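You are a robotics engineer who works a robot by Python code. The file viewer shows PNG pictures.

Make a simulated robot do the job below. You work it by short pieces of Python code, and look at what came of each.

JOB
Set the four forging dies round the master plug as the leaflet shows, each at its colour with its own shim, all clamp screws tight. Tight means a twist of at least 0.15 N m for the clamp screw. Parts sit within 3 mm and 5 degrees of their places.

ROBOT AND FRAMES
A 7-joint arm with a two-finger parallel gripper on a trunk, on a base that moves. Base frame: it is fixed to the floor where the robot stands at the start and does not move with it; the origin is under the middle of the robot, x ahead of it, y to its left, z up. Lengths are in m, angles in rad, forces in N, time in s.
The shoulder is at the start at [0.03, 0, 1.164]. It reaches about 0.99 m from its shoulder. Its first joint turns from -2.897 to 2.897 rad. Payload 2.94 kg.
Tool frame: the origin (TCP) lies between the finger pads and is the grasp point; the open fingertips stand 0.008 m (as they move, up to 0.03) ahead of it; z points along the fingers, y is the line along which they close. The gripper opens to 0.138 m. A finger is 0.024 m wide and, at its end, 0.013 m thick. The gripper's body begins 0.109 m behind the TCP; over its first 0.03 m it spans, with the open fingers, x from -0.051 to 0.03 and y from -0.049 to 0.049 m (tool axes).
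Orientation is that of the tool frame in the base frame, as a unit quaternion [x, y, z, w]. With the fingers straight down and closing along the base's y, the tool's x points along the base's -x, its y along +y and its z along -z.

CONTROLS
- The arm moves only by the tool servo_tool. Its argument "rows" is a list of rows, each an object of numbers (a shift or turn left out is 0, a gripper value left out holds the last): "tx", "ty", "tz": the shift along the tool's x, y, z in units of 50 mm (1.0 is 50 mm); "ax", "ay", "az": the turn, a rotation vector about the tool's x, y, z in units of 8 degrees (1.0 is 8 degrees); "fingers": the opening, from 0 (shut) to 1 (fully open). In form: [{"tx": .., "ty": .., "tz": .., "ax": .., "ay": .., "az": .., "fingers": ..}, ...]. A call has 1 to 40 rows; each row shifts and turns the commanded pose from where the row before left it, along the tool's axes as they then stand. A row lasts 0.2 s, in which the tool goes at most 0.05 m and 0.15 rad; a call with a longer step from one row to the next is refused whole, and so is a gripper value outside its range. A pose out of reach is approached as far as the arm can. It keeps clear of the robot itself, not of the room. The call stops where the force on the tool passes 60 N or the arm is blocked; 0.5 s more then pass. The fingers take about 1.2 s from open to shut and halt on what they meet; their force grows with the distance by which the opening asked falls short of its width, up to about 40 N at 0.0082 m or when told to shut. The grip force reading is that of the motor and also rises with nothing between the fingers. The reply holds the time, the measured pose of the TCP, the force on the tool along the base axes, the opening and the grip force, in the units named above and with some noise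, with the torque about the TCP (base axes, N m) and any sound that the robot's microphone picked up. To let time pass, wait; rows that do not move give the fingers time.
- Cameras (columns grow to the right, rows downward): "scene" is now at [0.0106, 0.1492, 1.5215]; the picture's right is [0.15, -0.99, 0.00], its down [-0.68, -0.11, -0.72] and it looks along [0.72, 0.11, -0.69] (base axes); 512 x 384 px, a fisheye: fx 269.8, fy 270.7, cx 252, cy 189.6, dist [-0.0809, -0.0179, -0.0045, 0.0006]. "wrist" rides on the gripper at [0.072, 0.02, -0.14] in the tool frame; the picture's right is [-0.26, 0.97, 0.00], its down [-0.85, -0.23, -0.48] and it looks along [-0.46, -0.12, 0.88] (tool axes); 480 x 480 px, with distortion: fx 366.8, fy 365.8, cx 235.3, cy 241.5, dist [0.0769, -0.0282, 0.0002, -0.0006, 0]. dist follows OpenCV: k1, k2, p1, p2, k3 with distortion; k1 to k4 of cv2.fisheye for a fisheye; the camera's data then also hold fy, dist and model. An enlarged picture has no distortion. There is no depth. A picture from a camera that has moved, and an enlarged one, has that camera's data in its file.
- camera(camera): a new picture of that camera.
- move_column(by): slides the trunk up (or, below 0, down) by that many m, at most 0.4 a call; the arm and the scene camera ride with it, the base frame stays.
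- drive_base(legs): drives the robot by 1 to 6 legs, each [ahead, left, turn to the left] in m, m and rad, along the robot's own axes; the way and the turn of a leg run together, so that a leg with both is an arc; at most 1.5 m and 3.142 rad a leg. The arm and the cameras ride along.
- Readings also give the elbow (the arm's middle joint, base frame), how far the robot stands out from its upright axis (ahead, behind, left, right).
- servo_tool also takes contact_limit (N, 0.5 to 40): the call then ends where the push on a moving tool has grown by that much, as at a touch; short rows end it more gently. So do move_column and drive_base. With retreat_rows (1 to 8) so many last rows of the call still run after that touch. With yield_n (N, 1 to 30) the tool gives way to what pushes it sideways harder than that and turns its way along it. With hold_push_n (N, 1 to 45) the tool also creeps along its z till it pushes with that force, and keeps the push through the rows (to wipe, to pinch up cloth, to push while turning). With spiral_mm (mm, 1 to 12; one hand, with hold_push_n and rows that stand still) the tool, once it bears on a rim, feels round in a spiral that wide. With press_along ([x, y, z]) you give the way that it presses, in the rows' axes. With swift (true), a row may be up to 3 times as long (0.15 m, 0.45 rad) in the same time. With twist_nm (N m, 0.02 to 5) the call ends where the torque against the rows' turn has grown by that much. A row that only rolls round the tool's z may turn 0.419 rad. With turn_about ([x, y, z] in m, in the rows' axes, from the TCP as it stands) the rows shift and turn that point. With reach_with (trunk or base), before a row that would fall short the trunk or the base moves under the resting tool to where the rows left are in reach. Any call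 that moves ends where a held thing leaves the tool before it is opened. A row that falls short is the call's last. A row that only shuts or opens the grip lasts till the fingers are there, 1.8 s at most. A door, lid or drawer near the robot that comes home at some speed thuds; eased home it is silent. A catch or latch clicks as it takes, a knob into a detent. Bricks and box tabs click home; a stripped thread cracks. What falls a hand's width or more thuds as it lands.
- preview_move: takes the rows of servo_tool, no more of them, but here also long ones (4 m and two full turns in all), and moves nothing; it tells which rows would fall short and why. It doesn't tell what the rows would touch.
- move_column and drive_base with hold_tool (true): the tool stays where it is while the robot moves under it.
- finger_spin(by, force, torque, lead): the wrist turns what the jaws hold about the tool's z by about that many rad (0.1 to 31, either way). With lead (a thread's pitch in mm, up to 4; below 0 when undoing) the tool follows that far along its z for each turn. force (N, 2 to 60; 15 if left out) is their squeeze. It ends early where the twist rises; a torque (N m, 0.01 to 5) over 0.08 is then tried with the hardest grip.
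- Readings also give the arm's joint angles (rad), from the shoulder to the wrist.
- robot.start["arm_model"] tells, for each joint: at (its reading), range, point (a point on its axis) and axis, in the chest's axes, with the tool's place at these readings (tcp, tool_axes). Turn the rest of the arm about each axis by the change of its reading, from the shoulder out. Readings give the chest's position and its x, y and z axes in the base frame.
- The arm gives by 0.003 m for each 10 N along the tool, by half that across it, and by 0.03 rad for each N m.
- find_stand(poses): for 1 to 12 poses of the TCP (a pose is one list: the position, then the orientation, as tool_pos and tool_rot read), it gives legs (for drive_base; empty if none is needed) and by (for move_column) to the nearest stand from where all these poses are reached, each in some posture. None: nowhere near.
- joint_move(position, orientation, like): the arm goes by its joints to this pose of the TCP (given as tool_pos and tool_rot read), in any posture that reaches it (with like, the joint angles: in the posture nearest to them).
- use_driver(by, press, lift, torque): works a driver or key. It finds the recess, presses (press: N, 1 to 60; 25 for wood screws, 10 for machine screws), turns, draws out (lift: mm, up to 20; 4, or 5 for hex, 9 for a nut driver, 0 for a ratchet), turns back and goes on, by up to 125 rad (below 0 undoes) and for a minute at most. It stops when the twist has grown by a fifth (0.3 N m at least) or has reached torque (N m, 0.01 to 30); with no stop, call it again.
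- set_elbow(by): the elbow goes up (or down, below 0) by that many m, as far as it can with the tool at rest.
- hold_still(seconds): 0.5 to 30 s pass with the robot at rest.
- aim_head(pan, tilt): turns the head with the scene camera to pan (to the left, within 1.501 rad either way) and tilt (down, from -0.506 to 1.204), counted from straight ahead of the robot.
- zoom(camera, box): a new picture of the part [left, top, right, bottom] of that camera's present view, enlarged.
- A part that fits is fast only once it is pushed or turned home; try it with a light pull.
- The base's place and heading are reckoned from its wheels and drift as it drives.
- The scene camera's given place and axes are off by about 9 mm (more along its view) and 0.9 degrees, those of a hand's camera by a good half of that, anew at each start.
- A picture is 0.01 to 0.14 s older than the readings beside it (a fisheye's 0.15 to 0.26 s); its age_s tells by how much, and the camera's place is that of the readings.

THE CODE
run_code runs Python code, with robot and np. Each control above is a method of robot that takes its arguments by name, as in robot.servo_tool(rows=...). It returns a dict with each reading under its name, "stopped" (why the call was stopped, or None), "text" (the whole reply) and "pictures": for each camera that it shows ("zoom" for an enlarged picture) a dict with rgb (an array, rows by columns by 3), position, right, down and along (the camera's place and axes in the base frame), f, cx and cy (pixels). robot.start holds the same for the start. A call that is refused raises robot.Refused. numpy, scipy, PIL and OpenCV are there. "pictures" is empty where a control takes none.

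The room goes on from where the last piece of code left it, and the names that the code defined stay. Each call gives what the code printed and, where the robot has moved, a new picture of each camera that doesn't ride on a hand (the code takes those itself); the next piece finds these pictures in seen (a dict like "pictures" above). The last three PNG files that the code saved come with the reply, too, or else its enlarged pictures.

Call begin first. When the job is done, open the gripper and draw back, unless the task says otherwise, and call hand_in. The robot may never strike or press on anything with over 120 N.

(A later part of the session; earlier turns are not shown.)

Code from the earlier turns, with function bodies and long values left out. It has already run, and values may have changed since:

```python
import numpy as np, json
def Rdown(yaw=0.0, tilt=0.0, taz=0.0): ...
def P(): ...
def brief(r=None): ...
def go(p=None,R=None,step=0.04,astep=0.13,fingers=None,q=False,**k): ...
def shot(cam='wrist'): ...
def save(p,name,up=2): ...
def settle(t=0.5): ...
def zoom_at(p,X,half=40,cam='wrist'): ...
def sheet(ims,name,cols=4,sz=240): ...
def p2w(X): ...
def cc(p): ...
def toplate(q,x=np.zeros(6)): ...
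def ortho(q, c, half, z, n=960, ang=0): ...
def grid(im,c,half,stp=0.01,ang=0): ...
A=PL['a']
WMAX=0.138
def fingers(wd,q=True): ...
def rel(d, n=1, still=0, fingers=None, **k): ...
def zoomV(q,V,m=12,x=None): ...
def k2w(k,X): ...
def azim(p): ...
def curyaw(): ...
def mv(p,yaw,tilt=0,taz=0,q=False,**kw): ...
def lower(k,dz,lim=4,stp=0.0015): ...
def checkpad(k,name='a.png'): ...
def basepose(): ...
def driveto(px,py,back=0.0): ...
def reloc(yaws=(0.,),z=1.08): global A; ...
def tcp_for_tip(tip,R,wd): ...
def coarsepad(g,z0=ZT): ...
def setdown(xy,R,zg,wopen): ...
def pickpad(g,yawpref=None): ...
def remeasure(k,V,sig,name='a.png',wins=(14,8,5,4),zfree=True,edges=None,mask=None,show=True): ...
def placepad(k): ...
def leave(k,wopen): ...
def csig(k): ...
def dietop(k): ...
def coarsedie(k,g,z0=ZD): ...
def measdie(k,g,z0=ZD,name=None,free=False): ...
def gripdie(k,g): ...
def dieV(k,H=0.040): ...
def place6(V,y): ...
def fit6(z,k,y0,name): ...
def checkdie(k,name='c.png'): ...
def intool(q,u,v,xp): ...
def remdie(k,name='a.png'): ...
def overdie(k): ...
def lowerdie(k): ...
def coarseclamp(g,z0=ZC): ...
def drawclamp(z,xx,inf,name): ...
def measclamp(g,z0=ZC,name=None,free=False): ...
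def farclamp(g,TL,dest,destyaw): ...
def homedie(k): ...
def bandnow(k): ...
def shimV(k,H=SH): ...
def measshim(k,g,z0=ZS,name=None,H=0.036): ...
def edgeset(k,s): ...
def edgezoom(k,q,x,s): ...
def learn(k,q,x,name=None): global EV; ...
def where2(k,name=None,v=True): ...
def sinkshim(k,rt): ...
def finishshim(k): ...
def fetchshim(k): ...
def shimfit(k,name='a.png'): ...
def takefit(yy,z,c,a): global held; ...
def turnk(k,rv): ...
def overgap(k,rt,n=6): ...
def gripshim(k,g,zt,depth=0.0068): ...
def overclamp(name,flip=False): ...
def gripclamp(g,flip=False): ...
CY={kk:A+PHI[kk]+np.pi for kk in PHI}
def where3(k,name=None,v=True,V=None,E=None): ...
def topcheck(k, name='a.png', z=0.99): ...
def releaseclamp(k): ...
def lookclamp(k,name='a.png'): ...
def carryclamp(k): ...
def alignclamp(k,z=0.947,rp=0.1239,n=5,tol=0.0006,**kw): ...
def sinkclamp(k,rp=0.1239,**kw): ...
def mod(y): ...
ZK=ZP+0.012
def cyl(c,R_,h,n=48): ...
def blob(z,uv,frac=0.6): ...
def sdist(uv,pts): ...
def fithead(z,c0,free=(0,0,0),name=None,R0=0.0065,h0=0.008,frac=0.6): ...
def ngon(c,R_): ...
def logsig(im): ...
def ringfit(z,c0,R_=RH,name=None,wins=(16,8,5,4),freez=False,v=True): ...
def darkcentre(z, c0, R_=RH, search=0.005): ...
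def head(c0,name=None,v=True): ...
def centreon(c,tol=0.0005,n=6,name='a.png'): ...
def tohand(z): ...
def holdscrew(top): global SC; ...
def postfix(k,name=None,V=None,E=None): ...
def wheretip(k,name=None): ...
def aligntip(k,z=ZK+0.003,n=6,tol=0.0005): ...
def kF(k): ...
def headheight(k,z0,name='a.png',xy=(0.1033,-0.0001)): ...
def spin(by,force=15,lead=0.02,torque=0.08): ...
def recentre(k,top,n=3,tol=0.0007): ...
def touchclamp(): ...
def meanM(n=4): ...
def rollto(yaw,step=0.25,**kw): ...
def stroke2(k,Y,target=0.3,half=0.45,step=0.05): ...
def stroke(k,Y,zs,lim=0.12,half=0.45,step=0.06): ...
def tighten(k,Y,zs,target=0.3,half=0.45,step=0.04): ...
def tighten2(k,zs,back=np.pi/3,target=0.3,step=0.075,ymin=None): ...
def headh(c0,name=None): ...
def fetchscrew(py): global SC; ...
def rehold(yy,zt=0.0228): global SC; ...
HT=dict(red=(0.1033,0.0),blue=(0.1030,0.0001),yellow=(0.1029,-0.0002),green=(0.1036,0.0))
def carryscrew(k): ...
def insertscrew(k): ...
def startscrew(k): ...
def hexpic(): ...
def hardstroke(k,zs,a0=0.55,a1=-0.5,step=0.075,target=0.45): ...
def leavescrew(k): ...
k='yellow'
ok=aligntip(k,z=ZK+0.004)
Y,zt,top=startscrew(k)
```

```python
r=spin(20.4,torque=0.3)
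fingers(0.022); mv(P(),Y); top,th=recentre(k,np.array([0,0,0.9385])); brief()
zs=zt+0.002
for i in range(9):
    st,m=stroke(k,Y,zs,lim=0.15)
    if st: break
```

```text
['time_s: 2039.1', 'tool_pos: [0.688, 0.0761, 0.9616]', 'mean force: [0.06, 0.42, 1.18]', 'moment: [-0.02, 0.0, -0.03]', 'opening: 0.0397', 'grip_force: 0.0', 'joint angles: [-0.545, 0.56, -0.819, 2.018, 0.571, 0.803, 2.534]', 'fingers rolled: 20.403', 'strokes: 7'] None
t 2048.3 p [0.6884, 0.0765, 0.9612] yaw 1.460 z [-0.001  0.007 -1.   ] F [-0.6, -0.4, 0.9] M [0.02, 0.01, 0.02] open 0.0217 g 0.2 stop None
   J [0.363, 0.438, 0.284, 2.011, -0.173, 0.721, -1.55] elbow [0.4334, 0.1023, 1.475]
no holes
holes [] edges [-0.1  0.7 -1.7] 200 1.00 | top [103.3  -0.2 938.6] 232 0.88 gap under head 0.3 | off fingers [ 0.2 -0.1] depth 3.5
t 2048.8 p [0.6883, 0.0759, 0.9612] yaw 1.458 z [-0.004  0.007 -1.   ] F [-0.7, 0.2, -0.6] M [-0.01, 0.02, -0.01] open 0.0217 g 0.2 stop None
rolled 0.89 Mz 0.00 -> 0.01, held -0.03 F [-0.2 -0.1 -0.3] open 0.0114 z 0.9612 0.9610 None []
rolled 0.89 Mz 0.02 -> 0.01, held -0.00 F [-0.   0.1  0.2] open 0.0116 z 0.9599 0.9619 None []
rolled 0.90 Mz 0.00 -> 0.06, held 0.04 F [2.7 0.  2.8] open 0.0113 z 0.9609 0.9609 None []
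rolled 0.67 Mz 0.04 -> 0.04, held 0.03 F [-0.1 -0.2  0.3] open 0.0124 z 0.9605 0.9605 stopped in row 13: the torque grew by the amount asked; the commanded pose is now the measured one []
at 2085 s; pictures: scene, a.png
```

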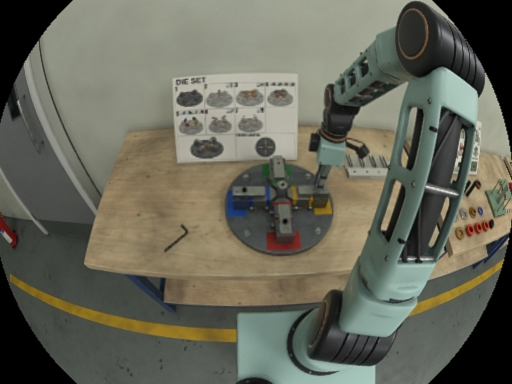

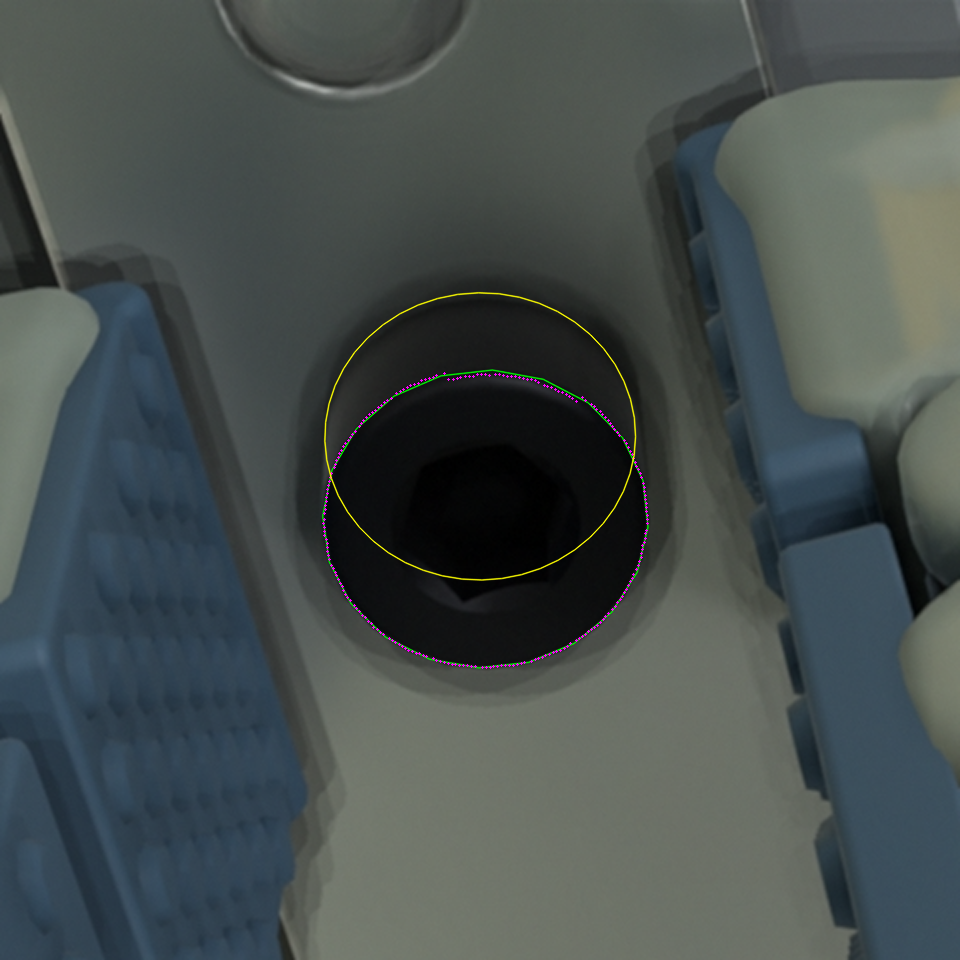

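```python
fingers(0.021); rollto(Y); pics=[hexpic()]
for i in range(3):
    m=hardstroke(k,zs); pics.append(hexpic())
sheet(pics,'b.png',4,320)
```

```text
start Mz 0.05 F [-2.5 -0.9 -0.1] z 0.9587 open 0.0133
0.07:0.13(13.3) 0.15:0.16(13.3) 0.22:0.19(13.3) 0.30:0.19(13.3) 0.37:0.11(13.3) 0.45:0.13(13.3) 0.53:0.10(13.3) 0.60:0.03(12.6) 0.67:0.08(12.6) 0.75:-0.05(12.2) 0.83:-0.09(12.1) 0.90:0.09(11.6) 0.98:0.14(11.6) 1.04:0.26(11.6) F [ 0.3 -0.5 -0.2] z 0.9596
start Mz 0.07 F [-1.  -0.6 -0.3] z 0.9602 open 0.0117
0.07:0.21(11.7) 0.14:0.23(11.7) 0.23:0.20(11.8) 0.30:0.32(11.8) 0.37:0.33(11.8) 0.45:0.36(11.8) 0.53:0.33(11.8) 0.60:0.26(12.2) 0.67:0.25(12.8) 0.75:0.21(12.8) 0.82:0.25(13.3) 0.90:0.19(13.3) 0.98:0.19(13.3) 1.06:0.12(13.3) F [ 0.3  0.1 -0.3] z 0.9602
start Mz 0.06 F [-2.6 -0.7 -0.2] z 0.9604 open 0.0133
0.07:0.11(13.3) 0.15:0.02(12.8) 0.23:-0.01(12.8) 0.30:-0.04(12.4) 0.38:-0.09(12.1) 0.45:0.10(11.8) 0.51:0.27(11.8) 0.59:0.33(12.0) 0.67:0.24(12.6) 0.74:0.27(12.6) 0.81:0.28(12.8) 0.90:0.22(12.8) 0.97:0.19(13.0) 1.05:0.17(13.0) F [ 0.3 -0.1 -0.3] z 0.9599
at 2126 s; pictures: scene, b.png
```

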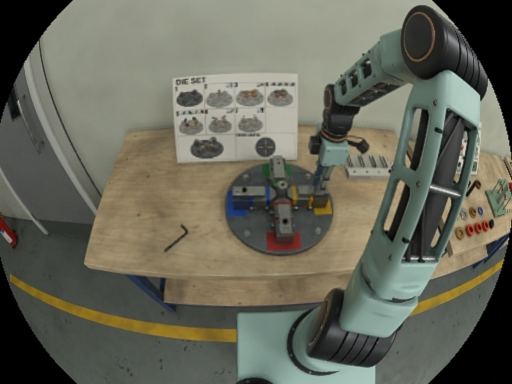

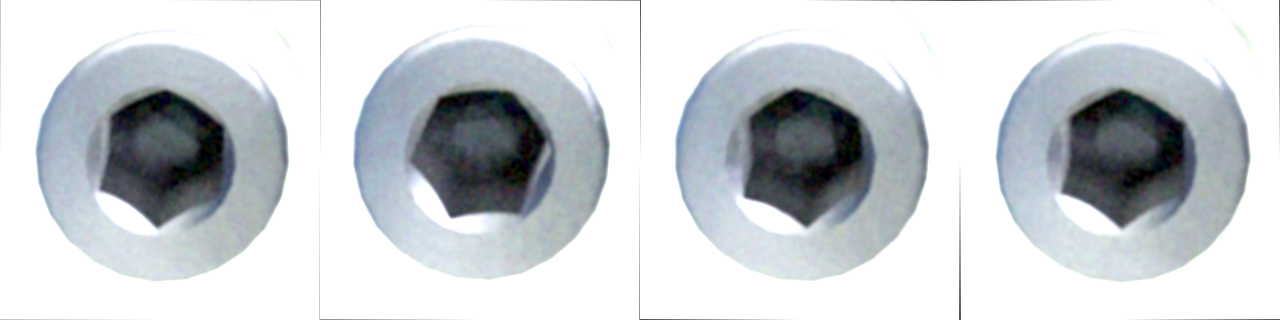

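```python
leavescrew(k)
yy=fetchscrew(-0.426); rehold(yy,0.0242)
k='green'; HT[k]=(0.1036,-0.0003); carryscrew(k); ok=aligntip(k,z=ZK+0.004); print(ok)
```

```text
no holes
holes [] edges [ 0.4  1.1 -0. ] 201 0.70 | top [103.3  -0.3 937.3] 233 0.88 gap under head -1.0 | off fingers [0.7 0.3] depth 4.0
head [ 778.3 -252.9  878. ] 222 1.0 off fingers [0.8 0.2] depth -9.7
rack touch 0.8995
head [ 777.7 -252.9  878. ] 232 0.91 off fingers [-1.2  0.2] depth 4.7
head [ 777.7 -253.5  878. ] 234 0.94 off fingers [ 0.4 -0.6] depth 4.6
t 2142.7 p [0.7762, -0.2536, 0.9008] yaw -0.104 z [ 0.004 -0.002 -1.   ] F [-0.1, -0.6, 0.5] M [0.01, 0.01, 0.0] open 0.0116 g 40.1 stop None
head [ 777.7 -253.   878. ] 182 0.87 off fingers [ 0.4 -0. ] depth 4.6
[-0.33  0.16 -0.21]
t 2148.7 p [0.776, -0.2544, 0.9357] yaw -0.104 z [ 0.004 -0.002 -1.   ] F [-0.7, 0.4, 0.3] M [-0.03, -0.01, 0.0] open 0.0116 g 39.9 stop None
ring [ 0.17  2.17 23.81] 179 0.81
top in hand [ 0.01  2.13 24.2 ]
t 2154.0 p [0.8019, 0.1701, 0.9932] yaw -0.096 z [ 0.002 -0.    -1.   ] F [0.0, 0.0, -0.2] M [0.01, 0.0, 0.0] open 0.0116 g 40.2 stop None
   J [-0.093, 0.593, 0.012, 1.606, -0.012, 0.941, 0.089] elbow [0.4984, 0.1716, 1.441]
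no holes
holes [] edges [1.9 0.3 2.8] 348 0.98 tip [103.3   0.2 944. ]
no holes
holes [] edges [2.4 0.  3.4] 349 1.00 tip [102.8   0.1 935.8]
no holes
holes [] edges [ 1.1 -0.4  3.2] 350 1.00 tip [102.7   0.1 934. ]
no holes
holes [] edges [ 1.6 -0.9  3.1] 349 0.98 tip [103.8   0.1 934.9]
True
at 2158 s; pictures: scene, b.png, a.png
```

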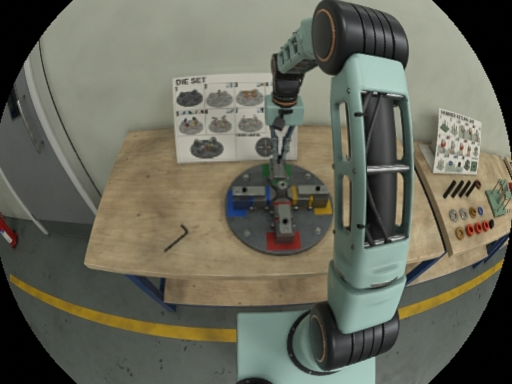

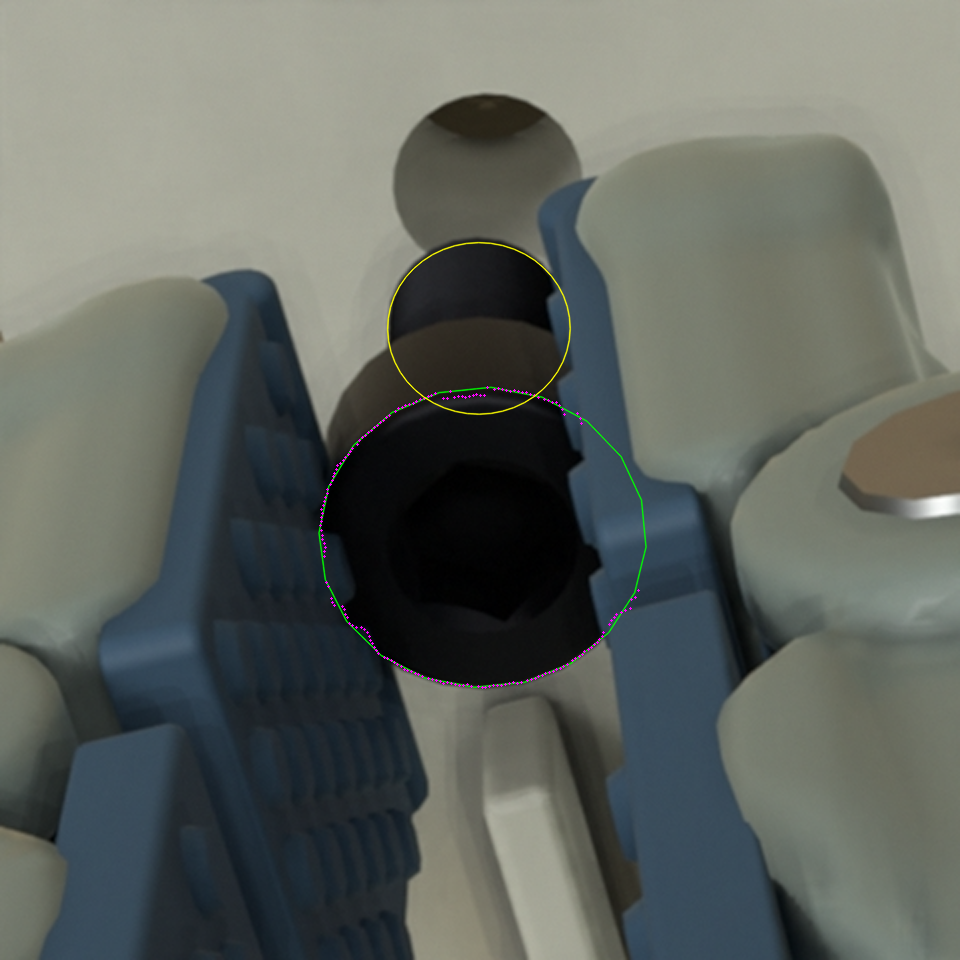

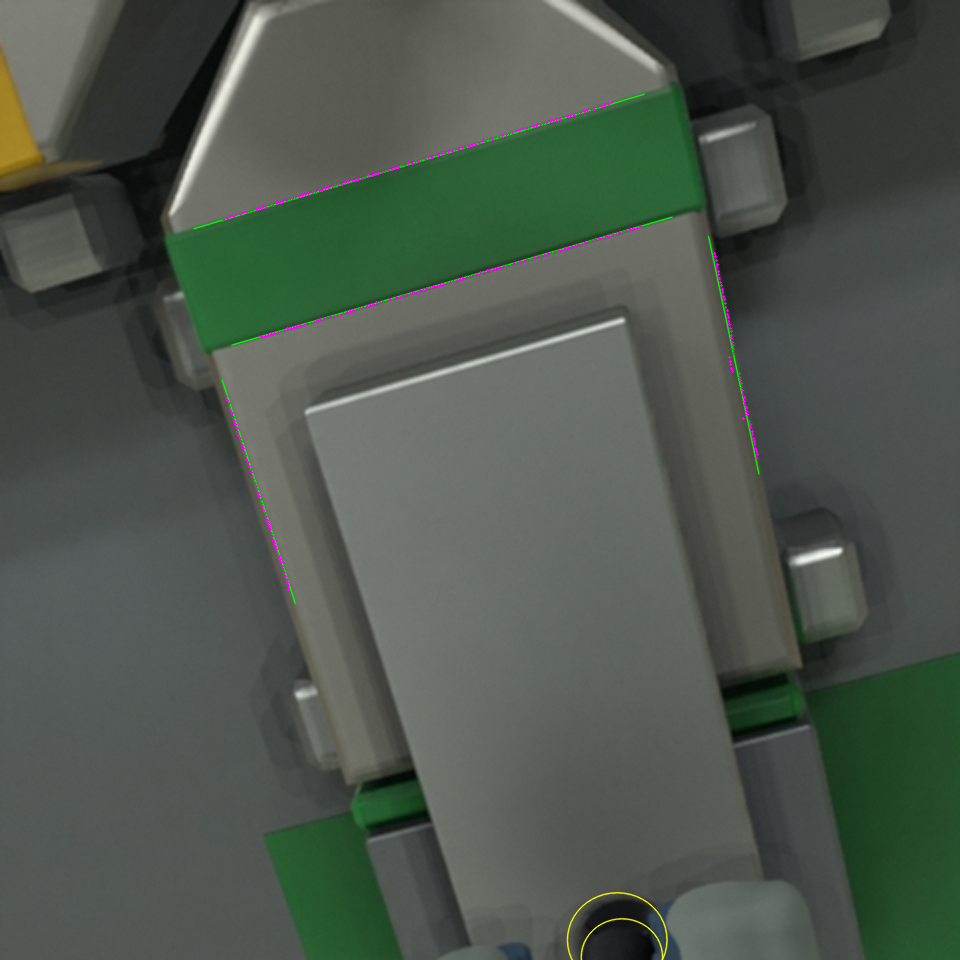

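```python
print(insertscrew(k)); brief(); z=zoom_at(cc(shot()),P()-[0,0,0.026],70); save(z,'b.png')
```

```text
no holes
holes [] edges [ 1.6 -0.8  3. ] 349 0.99 tip [103.8   0.1 934.9]
no holes
holes [] edges [1.2 1.  3.1] 353 1.00 tip [103.4  -0.3 925.3]
None [ 0.51 -0.53 -0.52]
no holes
holes [] edges [ 0.8 -0.1  1.5] 354 1.00 tip [103.4  -0.4 921.5]
  touch; F [0.3, -0.4, 0.9] M [0.01, 0.04, 0.0]
no holes
holes [] edges [ 1.  -0.8  2.7] 355 0.99 tip [103.3  -0.2 917.8]
t 2166.2 p [0.8018, 0.1703, 0.9661] yaw -0.096 z [ 0.002 -0.    -1.   ] F [-0.1, 0.3, -0.5] M [0.02, 0.03, 0.03] open 0.0116 g 39.6 stop None
no holes
holes [] edges [ 0.9 -0.7  2.5] 355 0.99 tip [103.4  -0.2 917.8]
[ 0.1925 -0.2116  4.31  ]
no holes
holes [] edges [ 1.  -0.7  2.7] 355 0.99 tip [103.3  -0.2 917.8]
    [0.001, 0, 0] [-1.9 -1.7  4.6]
no holes
holes [] edges [1.5 0.7 3.5] 355 0.99 tip [103.3  -0.3 918.1]
    [-0.002, 0, 0] [ 2.3 -1.7  2.1]
no holes
holes [] edges [1.5 0.8 3.7] 355 1.00 tip [103.2  -0.3 918.1]
    [0.001, 0.001, 0] [ 0.2 -2.6  2.3]
no holes
holes [] edges [ 1.5 -0.2  1.8] 354 0.94 tip [103.2  -0.1 918.9]
    [0, -0.002, 0] [0.5 0.4 4.6]
no holes
holes [] edges [ 1.5 -0.1  1.9] 354 0.97 tip [103.2  -0.1 918.9]
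    [0, 0.001, 0] [-0.2 -0.9  4.2]
True
t 2176.5 p [0.802, 0.1703, 0.966] yaw -0.096 z [-0.002 -0.002 -1.   ] F [0.5, -1.3, 4.3] M [-0.07, -0.01, 0.04] open 0.0116 g 39.9 stop None
at 2177 s; pictures: scene, a.png, b.png
```

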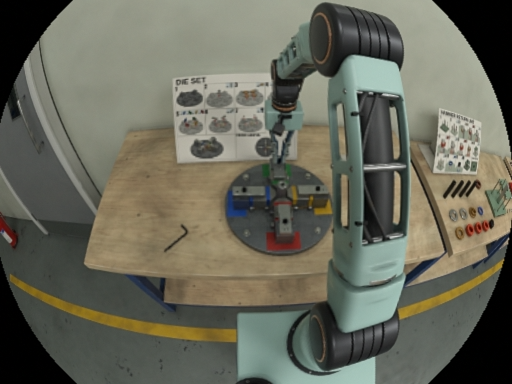

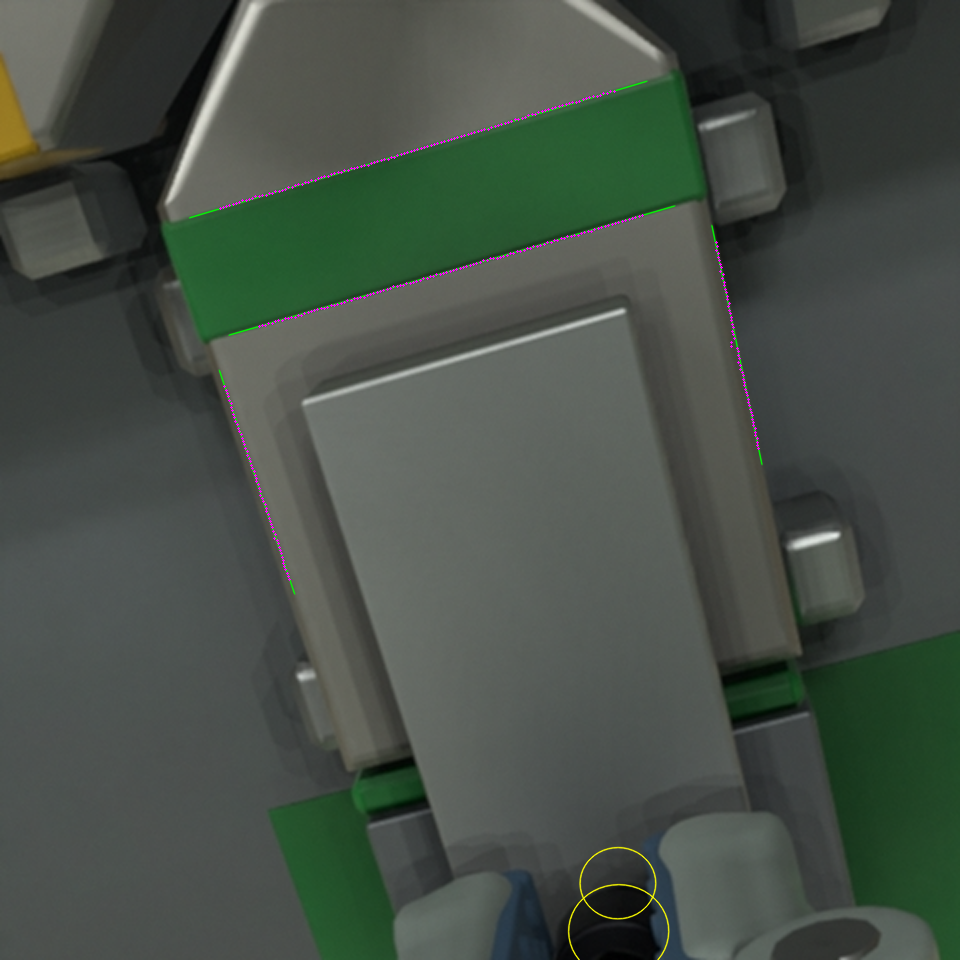

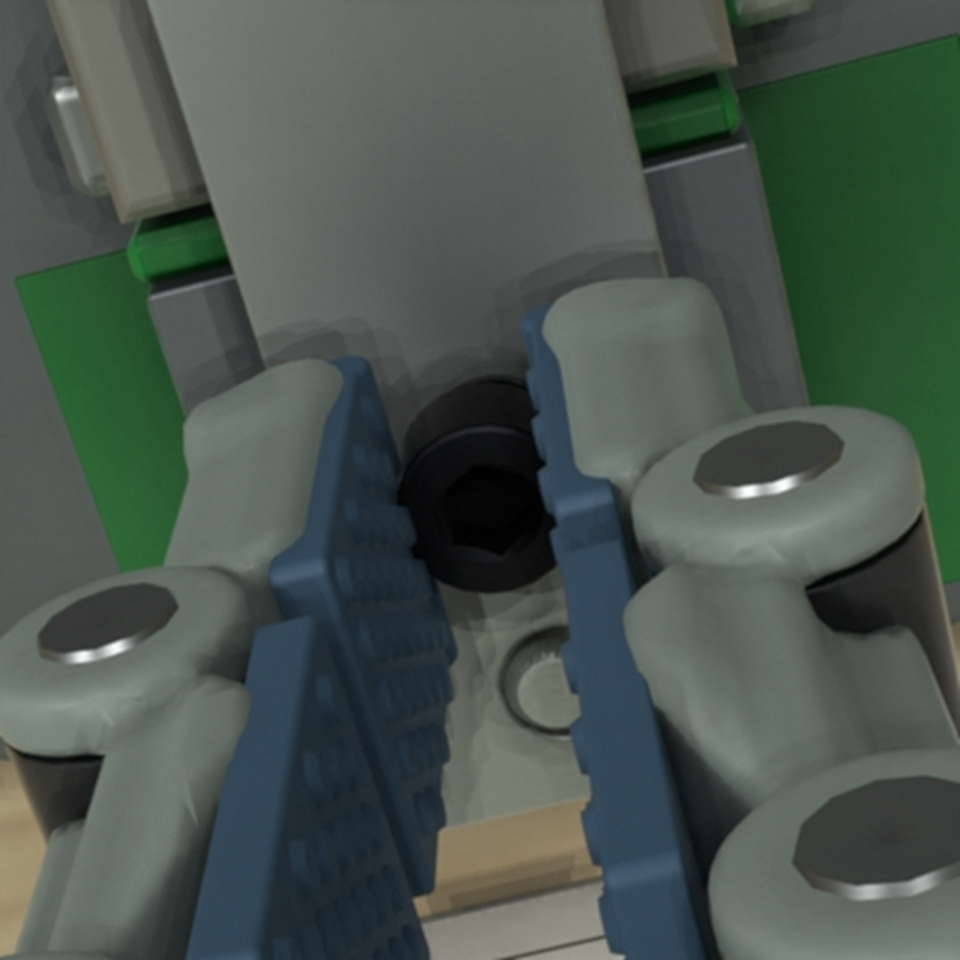

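```python
Y,zt,top=startscrew(k)
```

```text
[ 0.8143 -0.6909  2.26  ]
['time_s: 2196.2', 'tool_pos: [0.8015, 0.1706, 0.966]', 'mean force: [-0.32, -0.03, -0.1]', 'moment: [0.0, 0.02, 0.04]', 'opening: 0.0188', 'grip_force: 0.2', 'joint angles: [-0.585, 0.747, -0.702, 1.628, 0.564, 0.974, 2.813]', 'fingers rolled: 6.283', 'strokes: 3'] None
t 2203.0 p [0.8015, 0.1706, 0.9676] yaw -0.096 z [-0.006 -0.002 -1.   ] F [1.2, -0.1, 0.2] M [0.01, 0.03, 0.0] open 0.0219 g 0.5 stop None
   J [-0.089, 0.639, 0.017, 1.613, -0.017, 0.897, 0.094] elbow [0.5106, 0.1706, 1.4306]
no holes
holes [] edges [1.1 0.3 2.3] 355 1.00 | top [103.3  -0.3 942. ] 233 0.77 gap under head 3.7 | off fingers [ 1.  -0.7] depth 2.6
no holes
holes [] edges [1.2 0.3 2.6] 355 0.99 | top [103.3  -0.3 942. ] 233 0.77 gap under head 3.7 | off fingers [ 0.9 -0.7] depth 2.7
no holes
holes [] edges [ 1.2 -0.9  3.9] 354 0.99 | top [103.3  -0.1 943.3] 233 0.78 gap under head 5.0 | off fingers [-0.1 -0.8] depth 2.6
no holes
holes [] edges [0.7 0.5 2. ] 355 1.00 | top [103.3  -0.3 941.9] 232 0.77 gap under head 3.6 | off fingers [-0.1  0.3] depth 2.7
fingertips on the clamp at TCP z 0.9587
no holes
holes [] edges [ 2.4 -0.3  2.3] 355 1.00 | top [103.3  -0.2 942.1] 244 0.76 gap under head 3.8 | off fingers [0.5 0.7] depth 10.4
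t 2210.9 p [0.8016, 0.1689, 0.9623] yaw -0.098 z [-0.006 -0.002 -1.   ] F [0.0, 0.2, -0.5] M [-0.01, 0.03, -0.03] open 0.0219 g 0.1 stop None
no holes
holes [] edges [0.4 0.5 1.7] 356 0.99 | top [103.3  -0.2 943.1] 240 0.76 gap under head 4.8 | off fingers [0.4 1.1] depth 7.5
no holes
holes [] edges [0.4 0.5 1.7] 356 0.99 | top [103.3  -0.2 943.1] 240 0.76 gap under head 4.8 | off fingers [0.4 1.1] depth 7.5
no holes
holes [] edges [0.2 0.4 1.5] 356 0.99 | top [103.3  -0.2 942.2] 237 0.76 gap under head 3.9 | off fingers [-0.2 -0.3] depth 6.6
t 2213.3 p [0.8016, 0.1698, 0.9631] yaw -0.096 z [-0.006 -0.002 -1.   ] F [-0.8, -0.6, 0.5] M [0.0, 0.02, 0.0] open 0.0219 g 0.1 stop None
at 2213 s; pictures: scene, a.png
```

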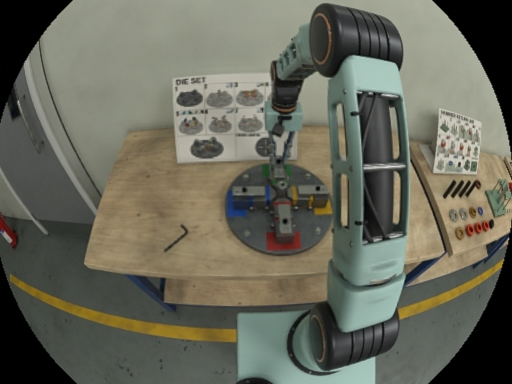

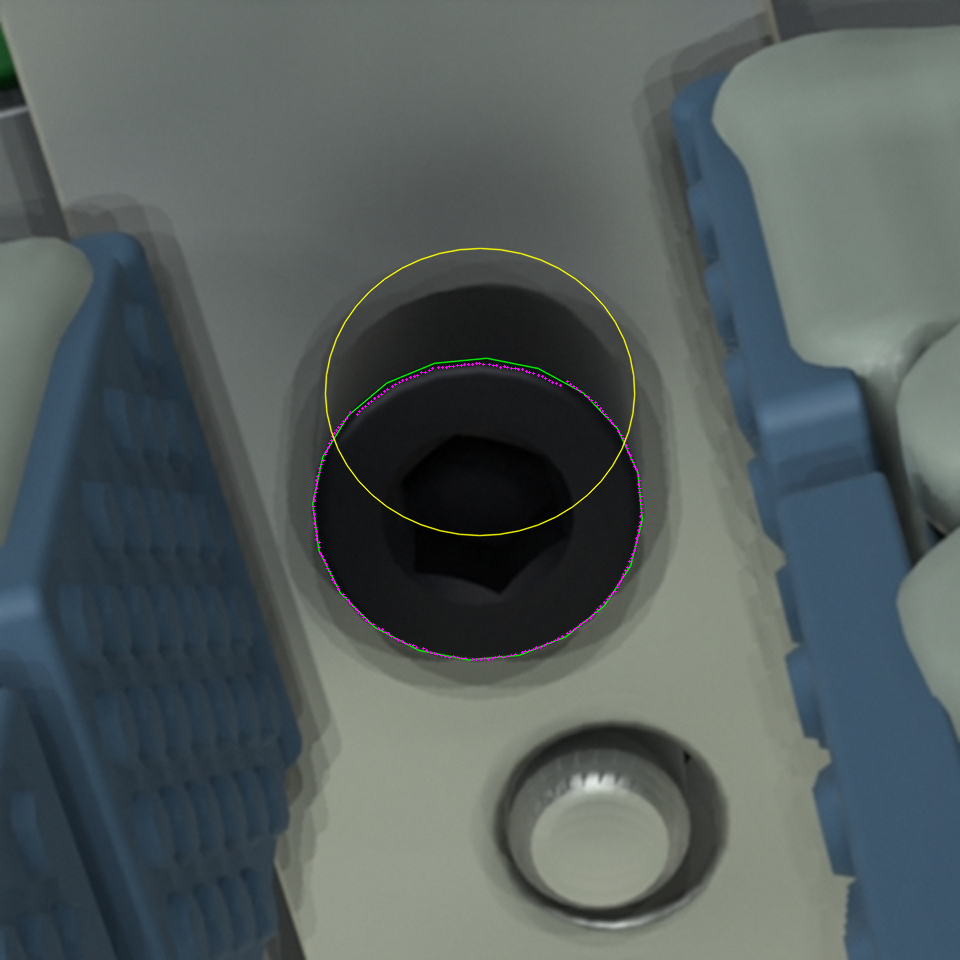

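```python
rel([0,0,0.0004])
r=spin(20.4,torque=0.3)
fingers(0.022); mv(P(),Y); top,th=recentre(k,np.array([0,0,0.9385])); brief()
zs=zt+0.002
for i in range(9):
    st,m=stroke(k,Y,zs,lim=0.15)
    if st: break
```

```text
['time_s: 2275.6', 'tool_pos: [0.8021, 0.1703, 0.9618]', 'mean force: [-0.2, -0.02, 0.4]', 'moment: [0.04, 0.0, -0.02]', 'opening: 0.0198', 'grip_force: 0.0', 'joint angles: [-0.351, 0.677, -0.346, 1.609, 0.253, 0.916, 1.461]', 'fingers rolled: 20.403', 'strokes: 8'] None
t 2279.5 p [0.8026, 0.1718, 0.9606] yaw -0.096 z [-0.002  0.002 -1.   ] F [-0.1, 0.6, 0.6] M [0.03, -0.02, -0.03] open 0.0215 g 0.0 stop None
   J [-0.08, 0.644, 0.028, 1.62, -0.019, 0.881, 0.096] elbow [0.5124, 0.1669, 1.4293]
no holes
holes [] edges [2.  0.3 2.2] 355 1.00 | top [103.3  -0.1 939.1] 233 0.77 gap under head 0.8 | off fingers [ 0.4 -1.3] depth 4.0
no holes
holes [] edges [0.6 1.4 1.5] 356 0.99 | top [103.3  -0.2 938.9] 233 0.77 gap under head 0.6 | off fingers [ 0.5 -0.3] depth 4.0
t 2280.9 p [0.8022, 0.1704, 0.961] yaw -0.098 z [-0.002  0.002 -1.   ] F [0.3, 0.5, 0.8] M [0.0, -0.02, 0.01] open 0.0215 g 0.0 stop None
rolled 0.91 Mz -0.04 -> 0.02, held 0.01 F [-2.   1.9  0. ] open 0.0114 z 0.9622 0.9621 None []
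rolled 0.90 Mz -0.01 -> 0.02, held 0.04 F [-0.  -0.   0.1] open 0.0116 z 0.9619 0.9618 None []
rolled 0.90 Mz -0.01 -> 0.05, held 0.01 F [-0.1  0.1  0.4] open 0.0128 z 0.9585 0.9584 None []
rolled 0.78 Mz 0.03 -> 0.00, held 0.00 F [-0.2  0.1 -0.2] open 0.0128 z 0.9592 0.9591 stopped in row 14: the torque grew by the amount asked; the commanded pose is now the measured one []
at 2318 s; pictures: scene, a.png
```

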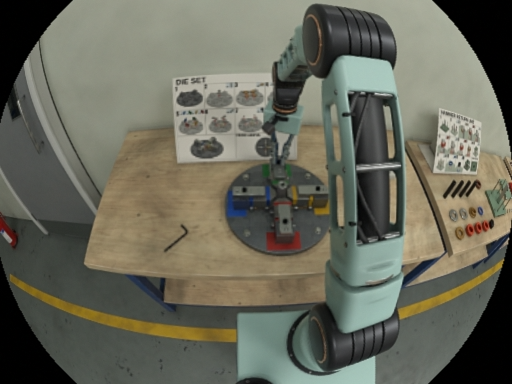

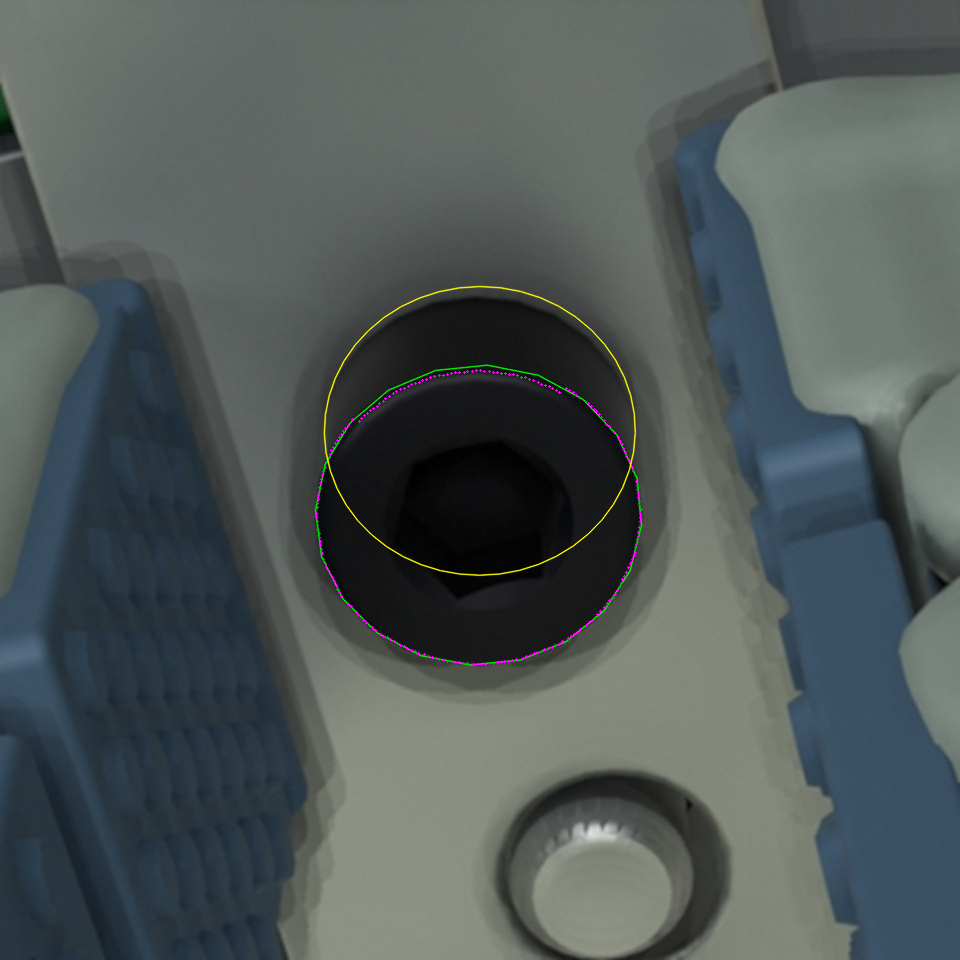

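```python
rel([0,0,0.001]); fingers(0.021); rollto(Y); zs=zt+0.0026; top,th=recentre(k,np.array([0,0,0.938])); brief(); pics=[hexpic()]
for i in range(3):
    m=hardstroke(k,zs); pics.append(hexpic())
sheet(pics,'b.png',4,320)
```

```text
no holes
holes [] edges [1.8 1.1 1.3] 355 0.92 | top [103.3  -0.3 939.6] 233 0.77 gap under head 1.3 | off fingers [0.  0.2] depth 3.8
t 2320.7 p [0.8024, 0.1691, 0.9612] yaw -0.100 z [-0.006  0.006 -1.   ] F [0.4, 0.0, 0.1] M [0.04, 0.0, -0.02] open 0.021 g 0.1 stop None
start Mz 0.03 F [ 0.3 -1.4  0.1] z 0.9622 open 0.0133
0.06:0.15(13.3) 0.15:0.17(13.3) 0.22:0.07(13.3) 0.29:0.05(13.3) 0.38:0.04(12.8) 0.45:-0.02(12.5) 0.53:-0.08(12.0) 0.60:-0.03(11.6) 0.67:0.11(11.6) 0.74:0.15(11.6) 0.82:0.24(11.6) 0.89:0.23(11.6) 0.96:0.27(11.6) 1.05:0.20(11.6) F [-0.7  0.2 -0.4] z 0.9626
start Mz 0.08 F [-2.   1.7  0.1] z 0.9607 open 0.0117
0.07:0.25(11.7) 0.14:0.23(11.7) 0.22:0.23(12.1) 0.30:0.15(12.1) 0.36:0.38(12.1) 0.44:0.20(12.1) 0.52:0.27(12.2) 0.59:0.29(12.2) 0.67:0.29(12.8) 0.74:0.21(12.8) 0.82:0.21(13.4) 0.89:0.16(13.4) 0.97:0.14(13.4) 1.05:0.09(13.4) F [-1.   2.3  0. ] z 0.9622
start Mz 0.01 F [ 0.2 -0.6  0.1] z 0.9606 open 0.0132
0.08:0.04(13.2) 0.15:0.04(13.0) 0.23:-0.04(12.6) 0.30:-0.06(12.0) 0.37:-0.02(11.5) 0.45:0.18(11.5) 0.52:0.32(12.1) 0.59:0.34(12.1) 0.67:0.28(12.4) 0.75:0.33(12.7) 0.83:0.23(12.7) 0.90:0.22(13.0) 0.97:0.20(13.0) 1.05:0.13(13.0) F [ 0.3  2.1 -0.4] z 0.9606
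at 2363 s; pictures: scene, a.png, b.png
```

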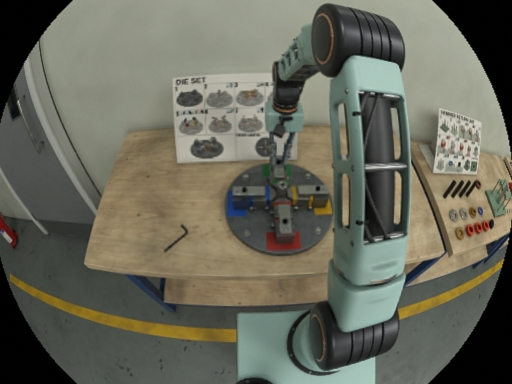

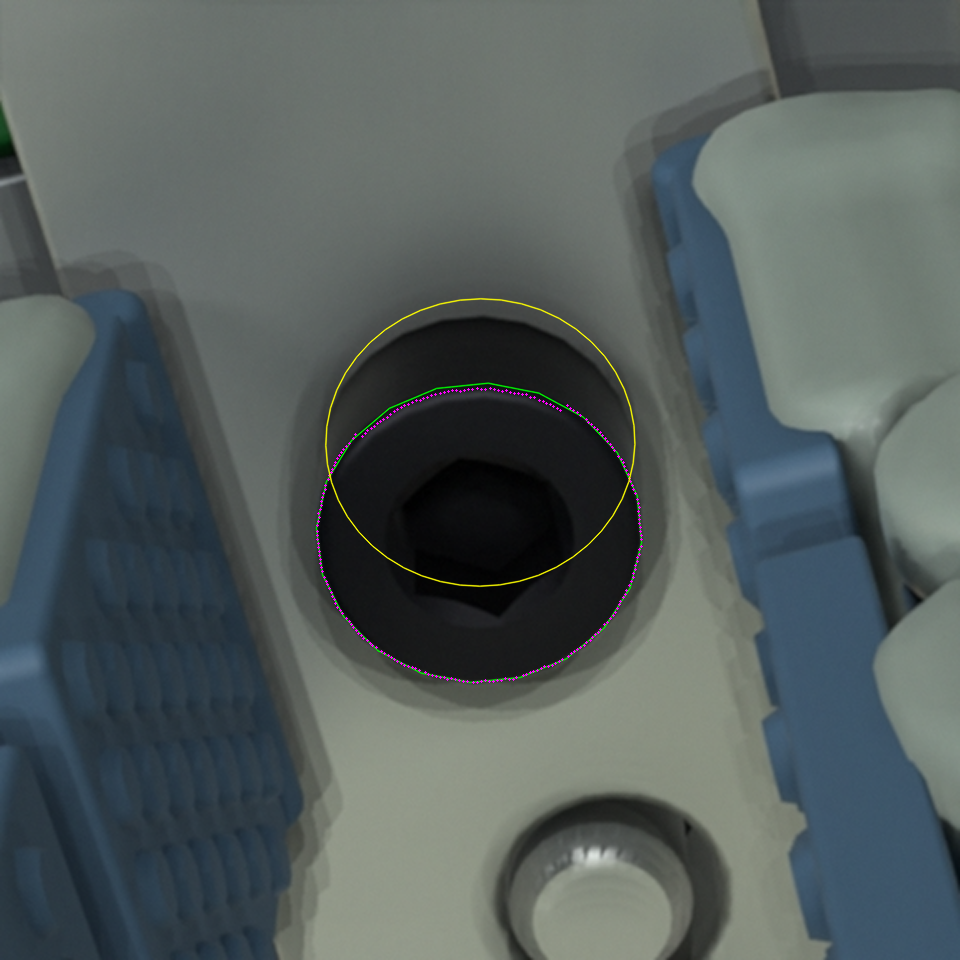

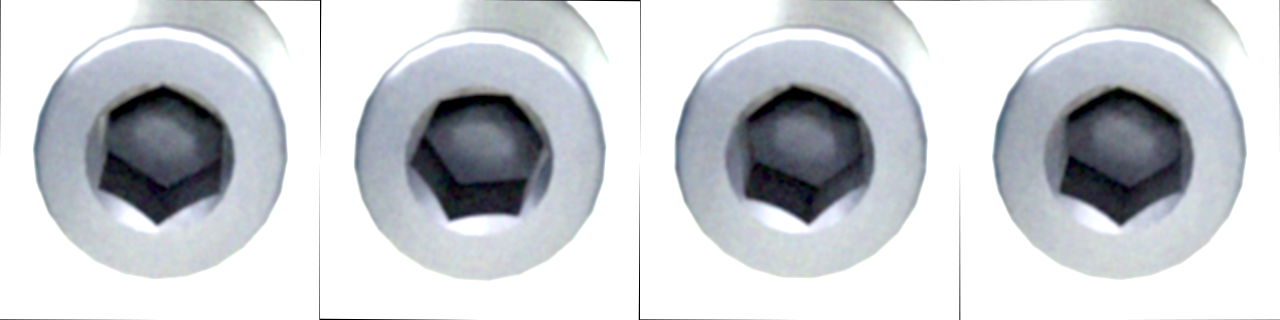

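```python
leavescrew(k)
k='red'; mv([P()[0],P()[1],1.03],curyaw(),fingers=0.024/WMAX,q=True); mv(k2w(k,[0.1033,0,1.03]),CY[k],q=True); mv(k2w(k,[0.1033,0,0.976]),CY[k],step=0.015); Y=curyaw()
top,th=recentre(k,np.array([0,0,0.938])); fingers(0.022)
r=rel([0,0,0.965-P()[2]],n=6,contact_limit=3); assert not r['stopped']; top,th=recentre(k,top); zt=touchclamp(); zs=zt+0.0022; rel([0,0,zs-P()[2]],n=2); top,th=recentre(k,top); brief()
pics=[hexpic()]; m=hardstroke(k,zs); pics.append(hexpic()); sheet(pics,'b.png',2,320)
```

```text
no holes
holes [] edges [1.8 0.6 1.6] 356 1.00 | top [103.3  -0.3 937.9] 232 0.77 gap under head -0.4 | off fingers [-0.1  0. ] depth 3.7
t 2369.2 p [0.5959, 0.1928, 0.9757] yaw -0.102 z [-0.004  0.    -1.   ] F [-0.8, -0.2, 0.1] M [0.0, -0.01, 0.01] open 0.0242 g 0.1 stop None
   J [-0.12, 0.175, 0.04, 2.344, -0.01, 0.628, 0.155] elbow [0.3662, 0.1798, 1.5136]
no holes
holes [] edges [-1.4  1.3 -1.4] 201 0.98 | top [103.3  -0.  938. ] 222 0.79 gap under head -0.3 | off fingers [ 0.8 -1.4] depth -11.6
no holes
holes [] edges [-0.3 -0.8 -2.1] 201 1.00 | top [103.3   0.1 937.2] 222 0.81 gap under head -1.1 | off fingers [0.  0.7] depth -10.9
no holes
holes [] edges [ 0.2  1.  -0.4] 201 0.99 | top [103.3   0.  937.8] 230 0.79 gap under head -0.5 | off fingers [-0.9  0.5] depth -0.0
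no holes
holes [] edges [ 0.7 -0.4 -0.3] 201 1.00 | top [103.3   0.  937.8] 230 0.8 gap under head -0.5 | off fingers [0.2 0.5] depth -0.0
fingertips on the clamp at TCP z 0.9591
no holes
holes [] edges [-0.6  0.9 -0.3] 201 0.98 | top [103.3   0.  937.8] 233 0.8 gap under head -0.5 | off fingers [0.  0.1] depth 3.6
t 2378.6 p [0.5947, 0.1907, 0.9615] yaw -0.102 z [-0.004  0.    -1.   ] F [0.0, 0.2, -0.2] M [0.0, 0.02, 0.01] open 0.0221 g 0.1 stop None
start Mz -0.02 F [-0.5  1.   0. ] z 0.9614 open 0.0133
0.07:0.11(13.3) 0.15:0.06(13.3) 0.22:-0.02(12.8) 0.30:-0.01(12.4) 0.37:-0.11(12.3) 0.45:-0.04(11.8) 0.52:0.10(11.8) 0.59:0.25(12.1) 0.66:0.30(12.1) 0.74:0.27(12.6) 0.81:0.27(12.7) 0.89:0.23(12.7) 0.97:0.22(13.1) 1.04:0.19(13.1) 1.06:0.20(13.1) F [ 0.2 -0.2 -0.3] z 0.9618
at 2394 s; pictures: scene, a.png, b.png
```

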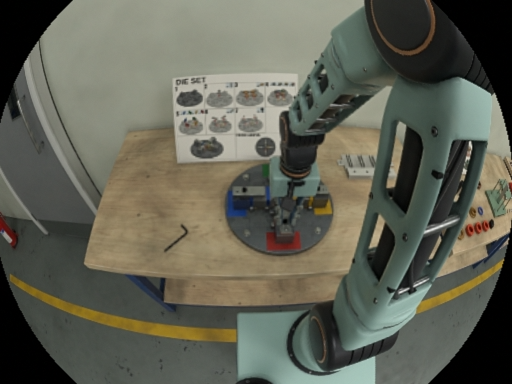

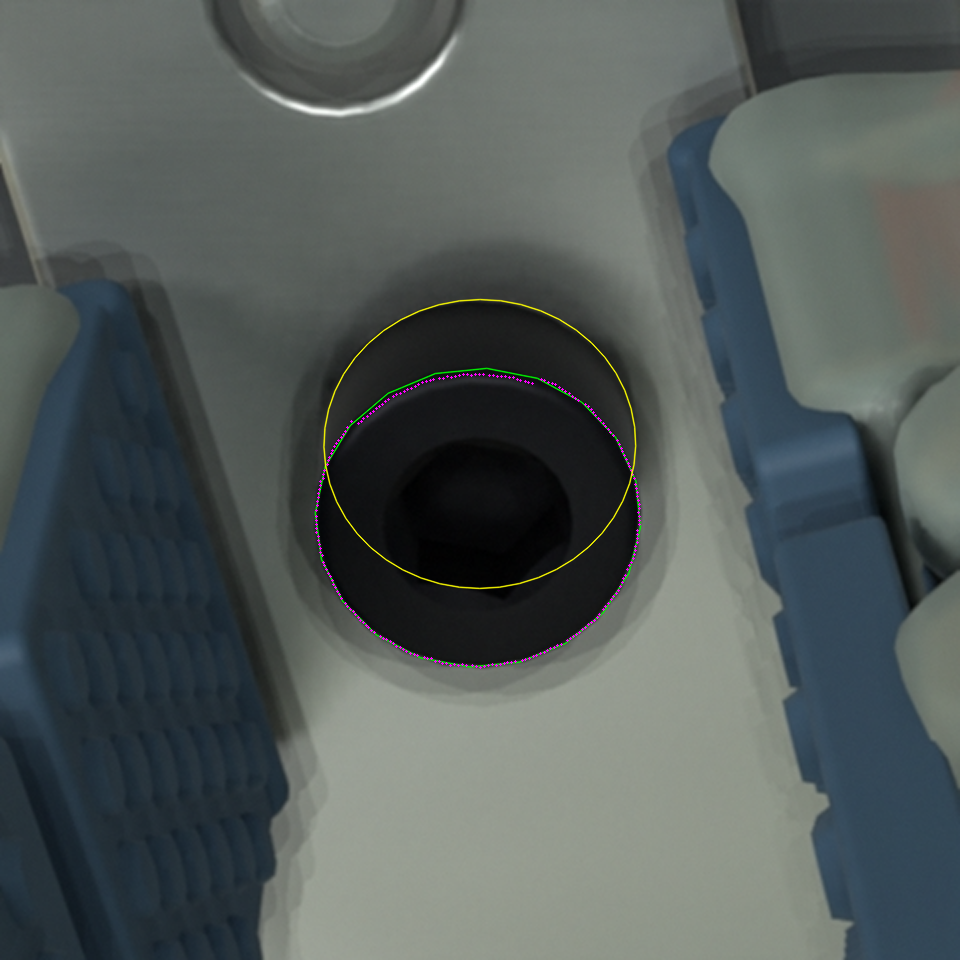

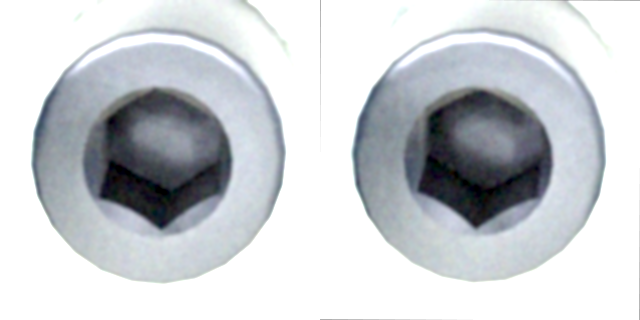

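```python
r=go(P()+[0,0,0.03],Rdown(Y),step=0.008,contact_limit=6,q=True); assert not r['stopped']
mv([P()[0],P()[1],1.05],Y,q=True); mv(p2w([0.03,0.0,1.13]),A,fingers=1.0); settle()
p=shot(); q=toplate(cc(p)); z=zoomV(q,np.array([[-0.145,0,ZK],[0.145,0,ZK],[0,0.145,ZK],[0,-0.145,ZK]]),4,np.zeros(6))
save(grid(ortho(z,(0,0),0.15,ZK,1100),(0,0),0.15,0.02),'a.png',1); save(p,'b.png',2)
```

```text
t 2398.0 p [0.7302, 0.1772, 1.1317] yaw -0.110 z [-0.002  0.    -1.   ] F [-0.7, 0.6, -0.4] M [0.01, -0.04, 0.0] open 0.137 g 0.1 stop None
   J [-0.091, 0.257, 0.024, 1.698, -0.007, 1.189, 0.11] elbow [0.3938, 0.1742, 1.5023]
at 2398 s; pictures: scene, a.png, b.png
```

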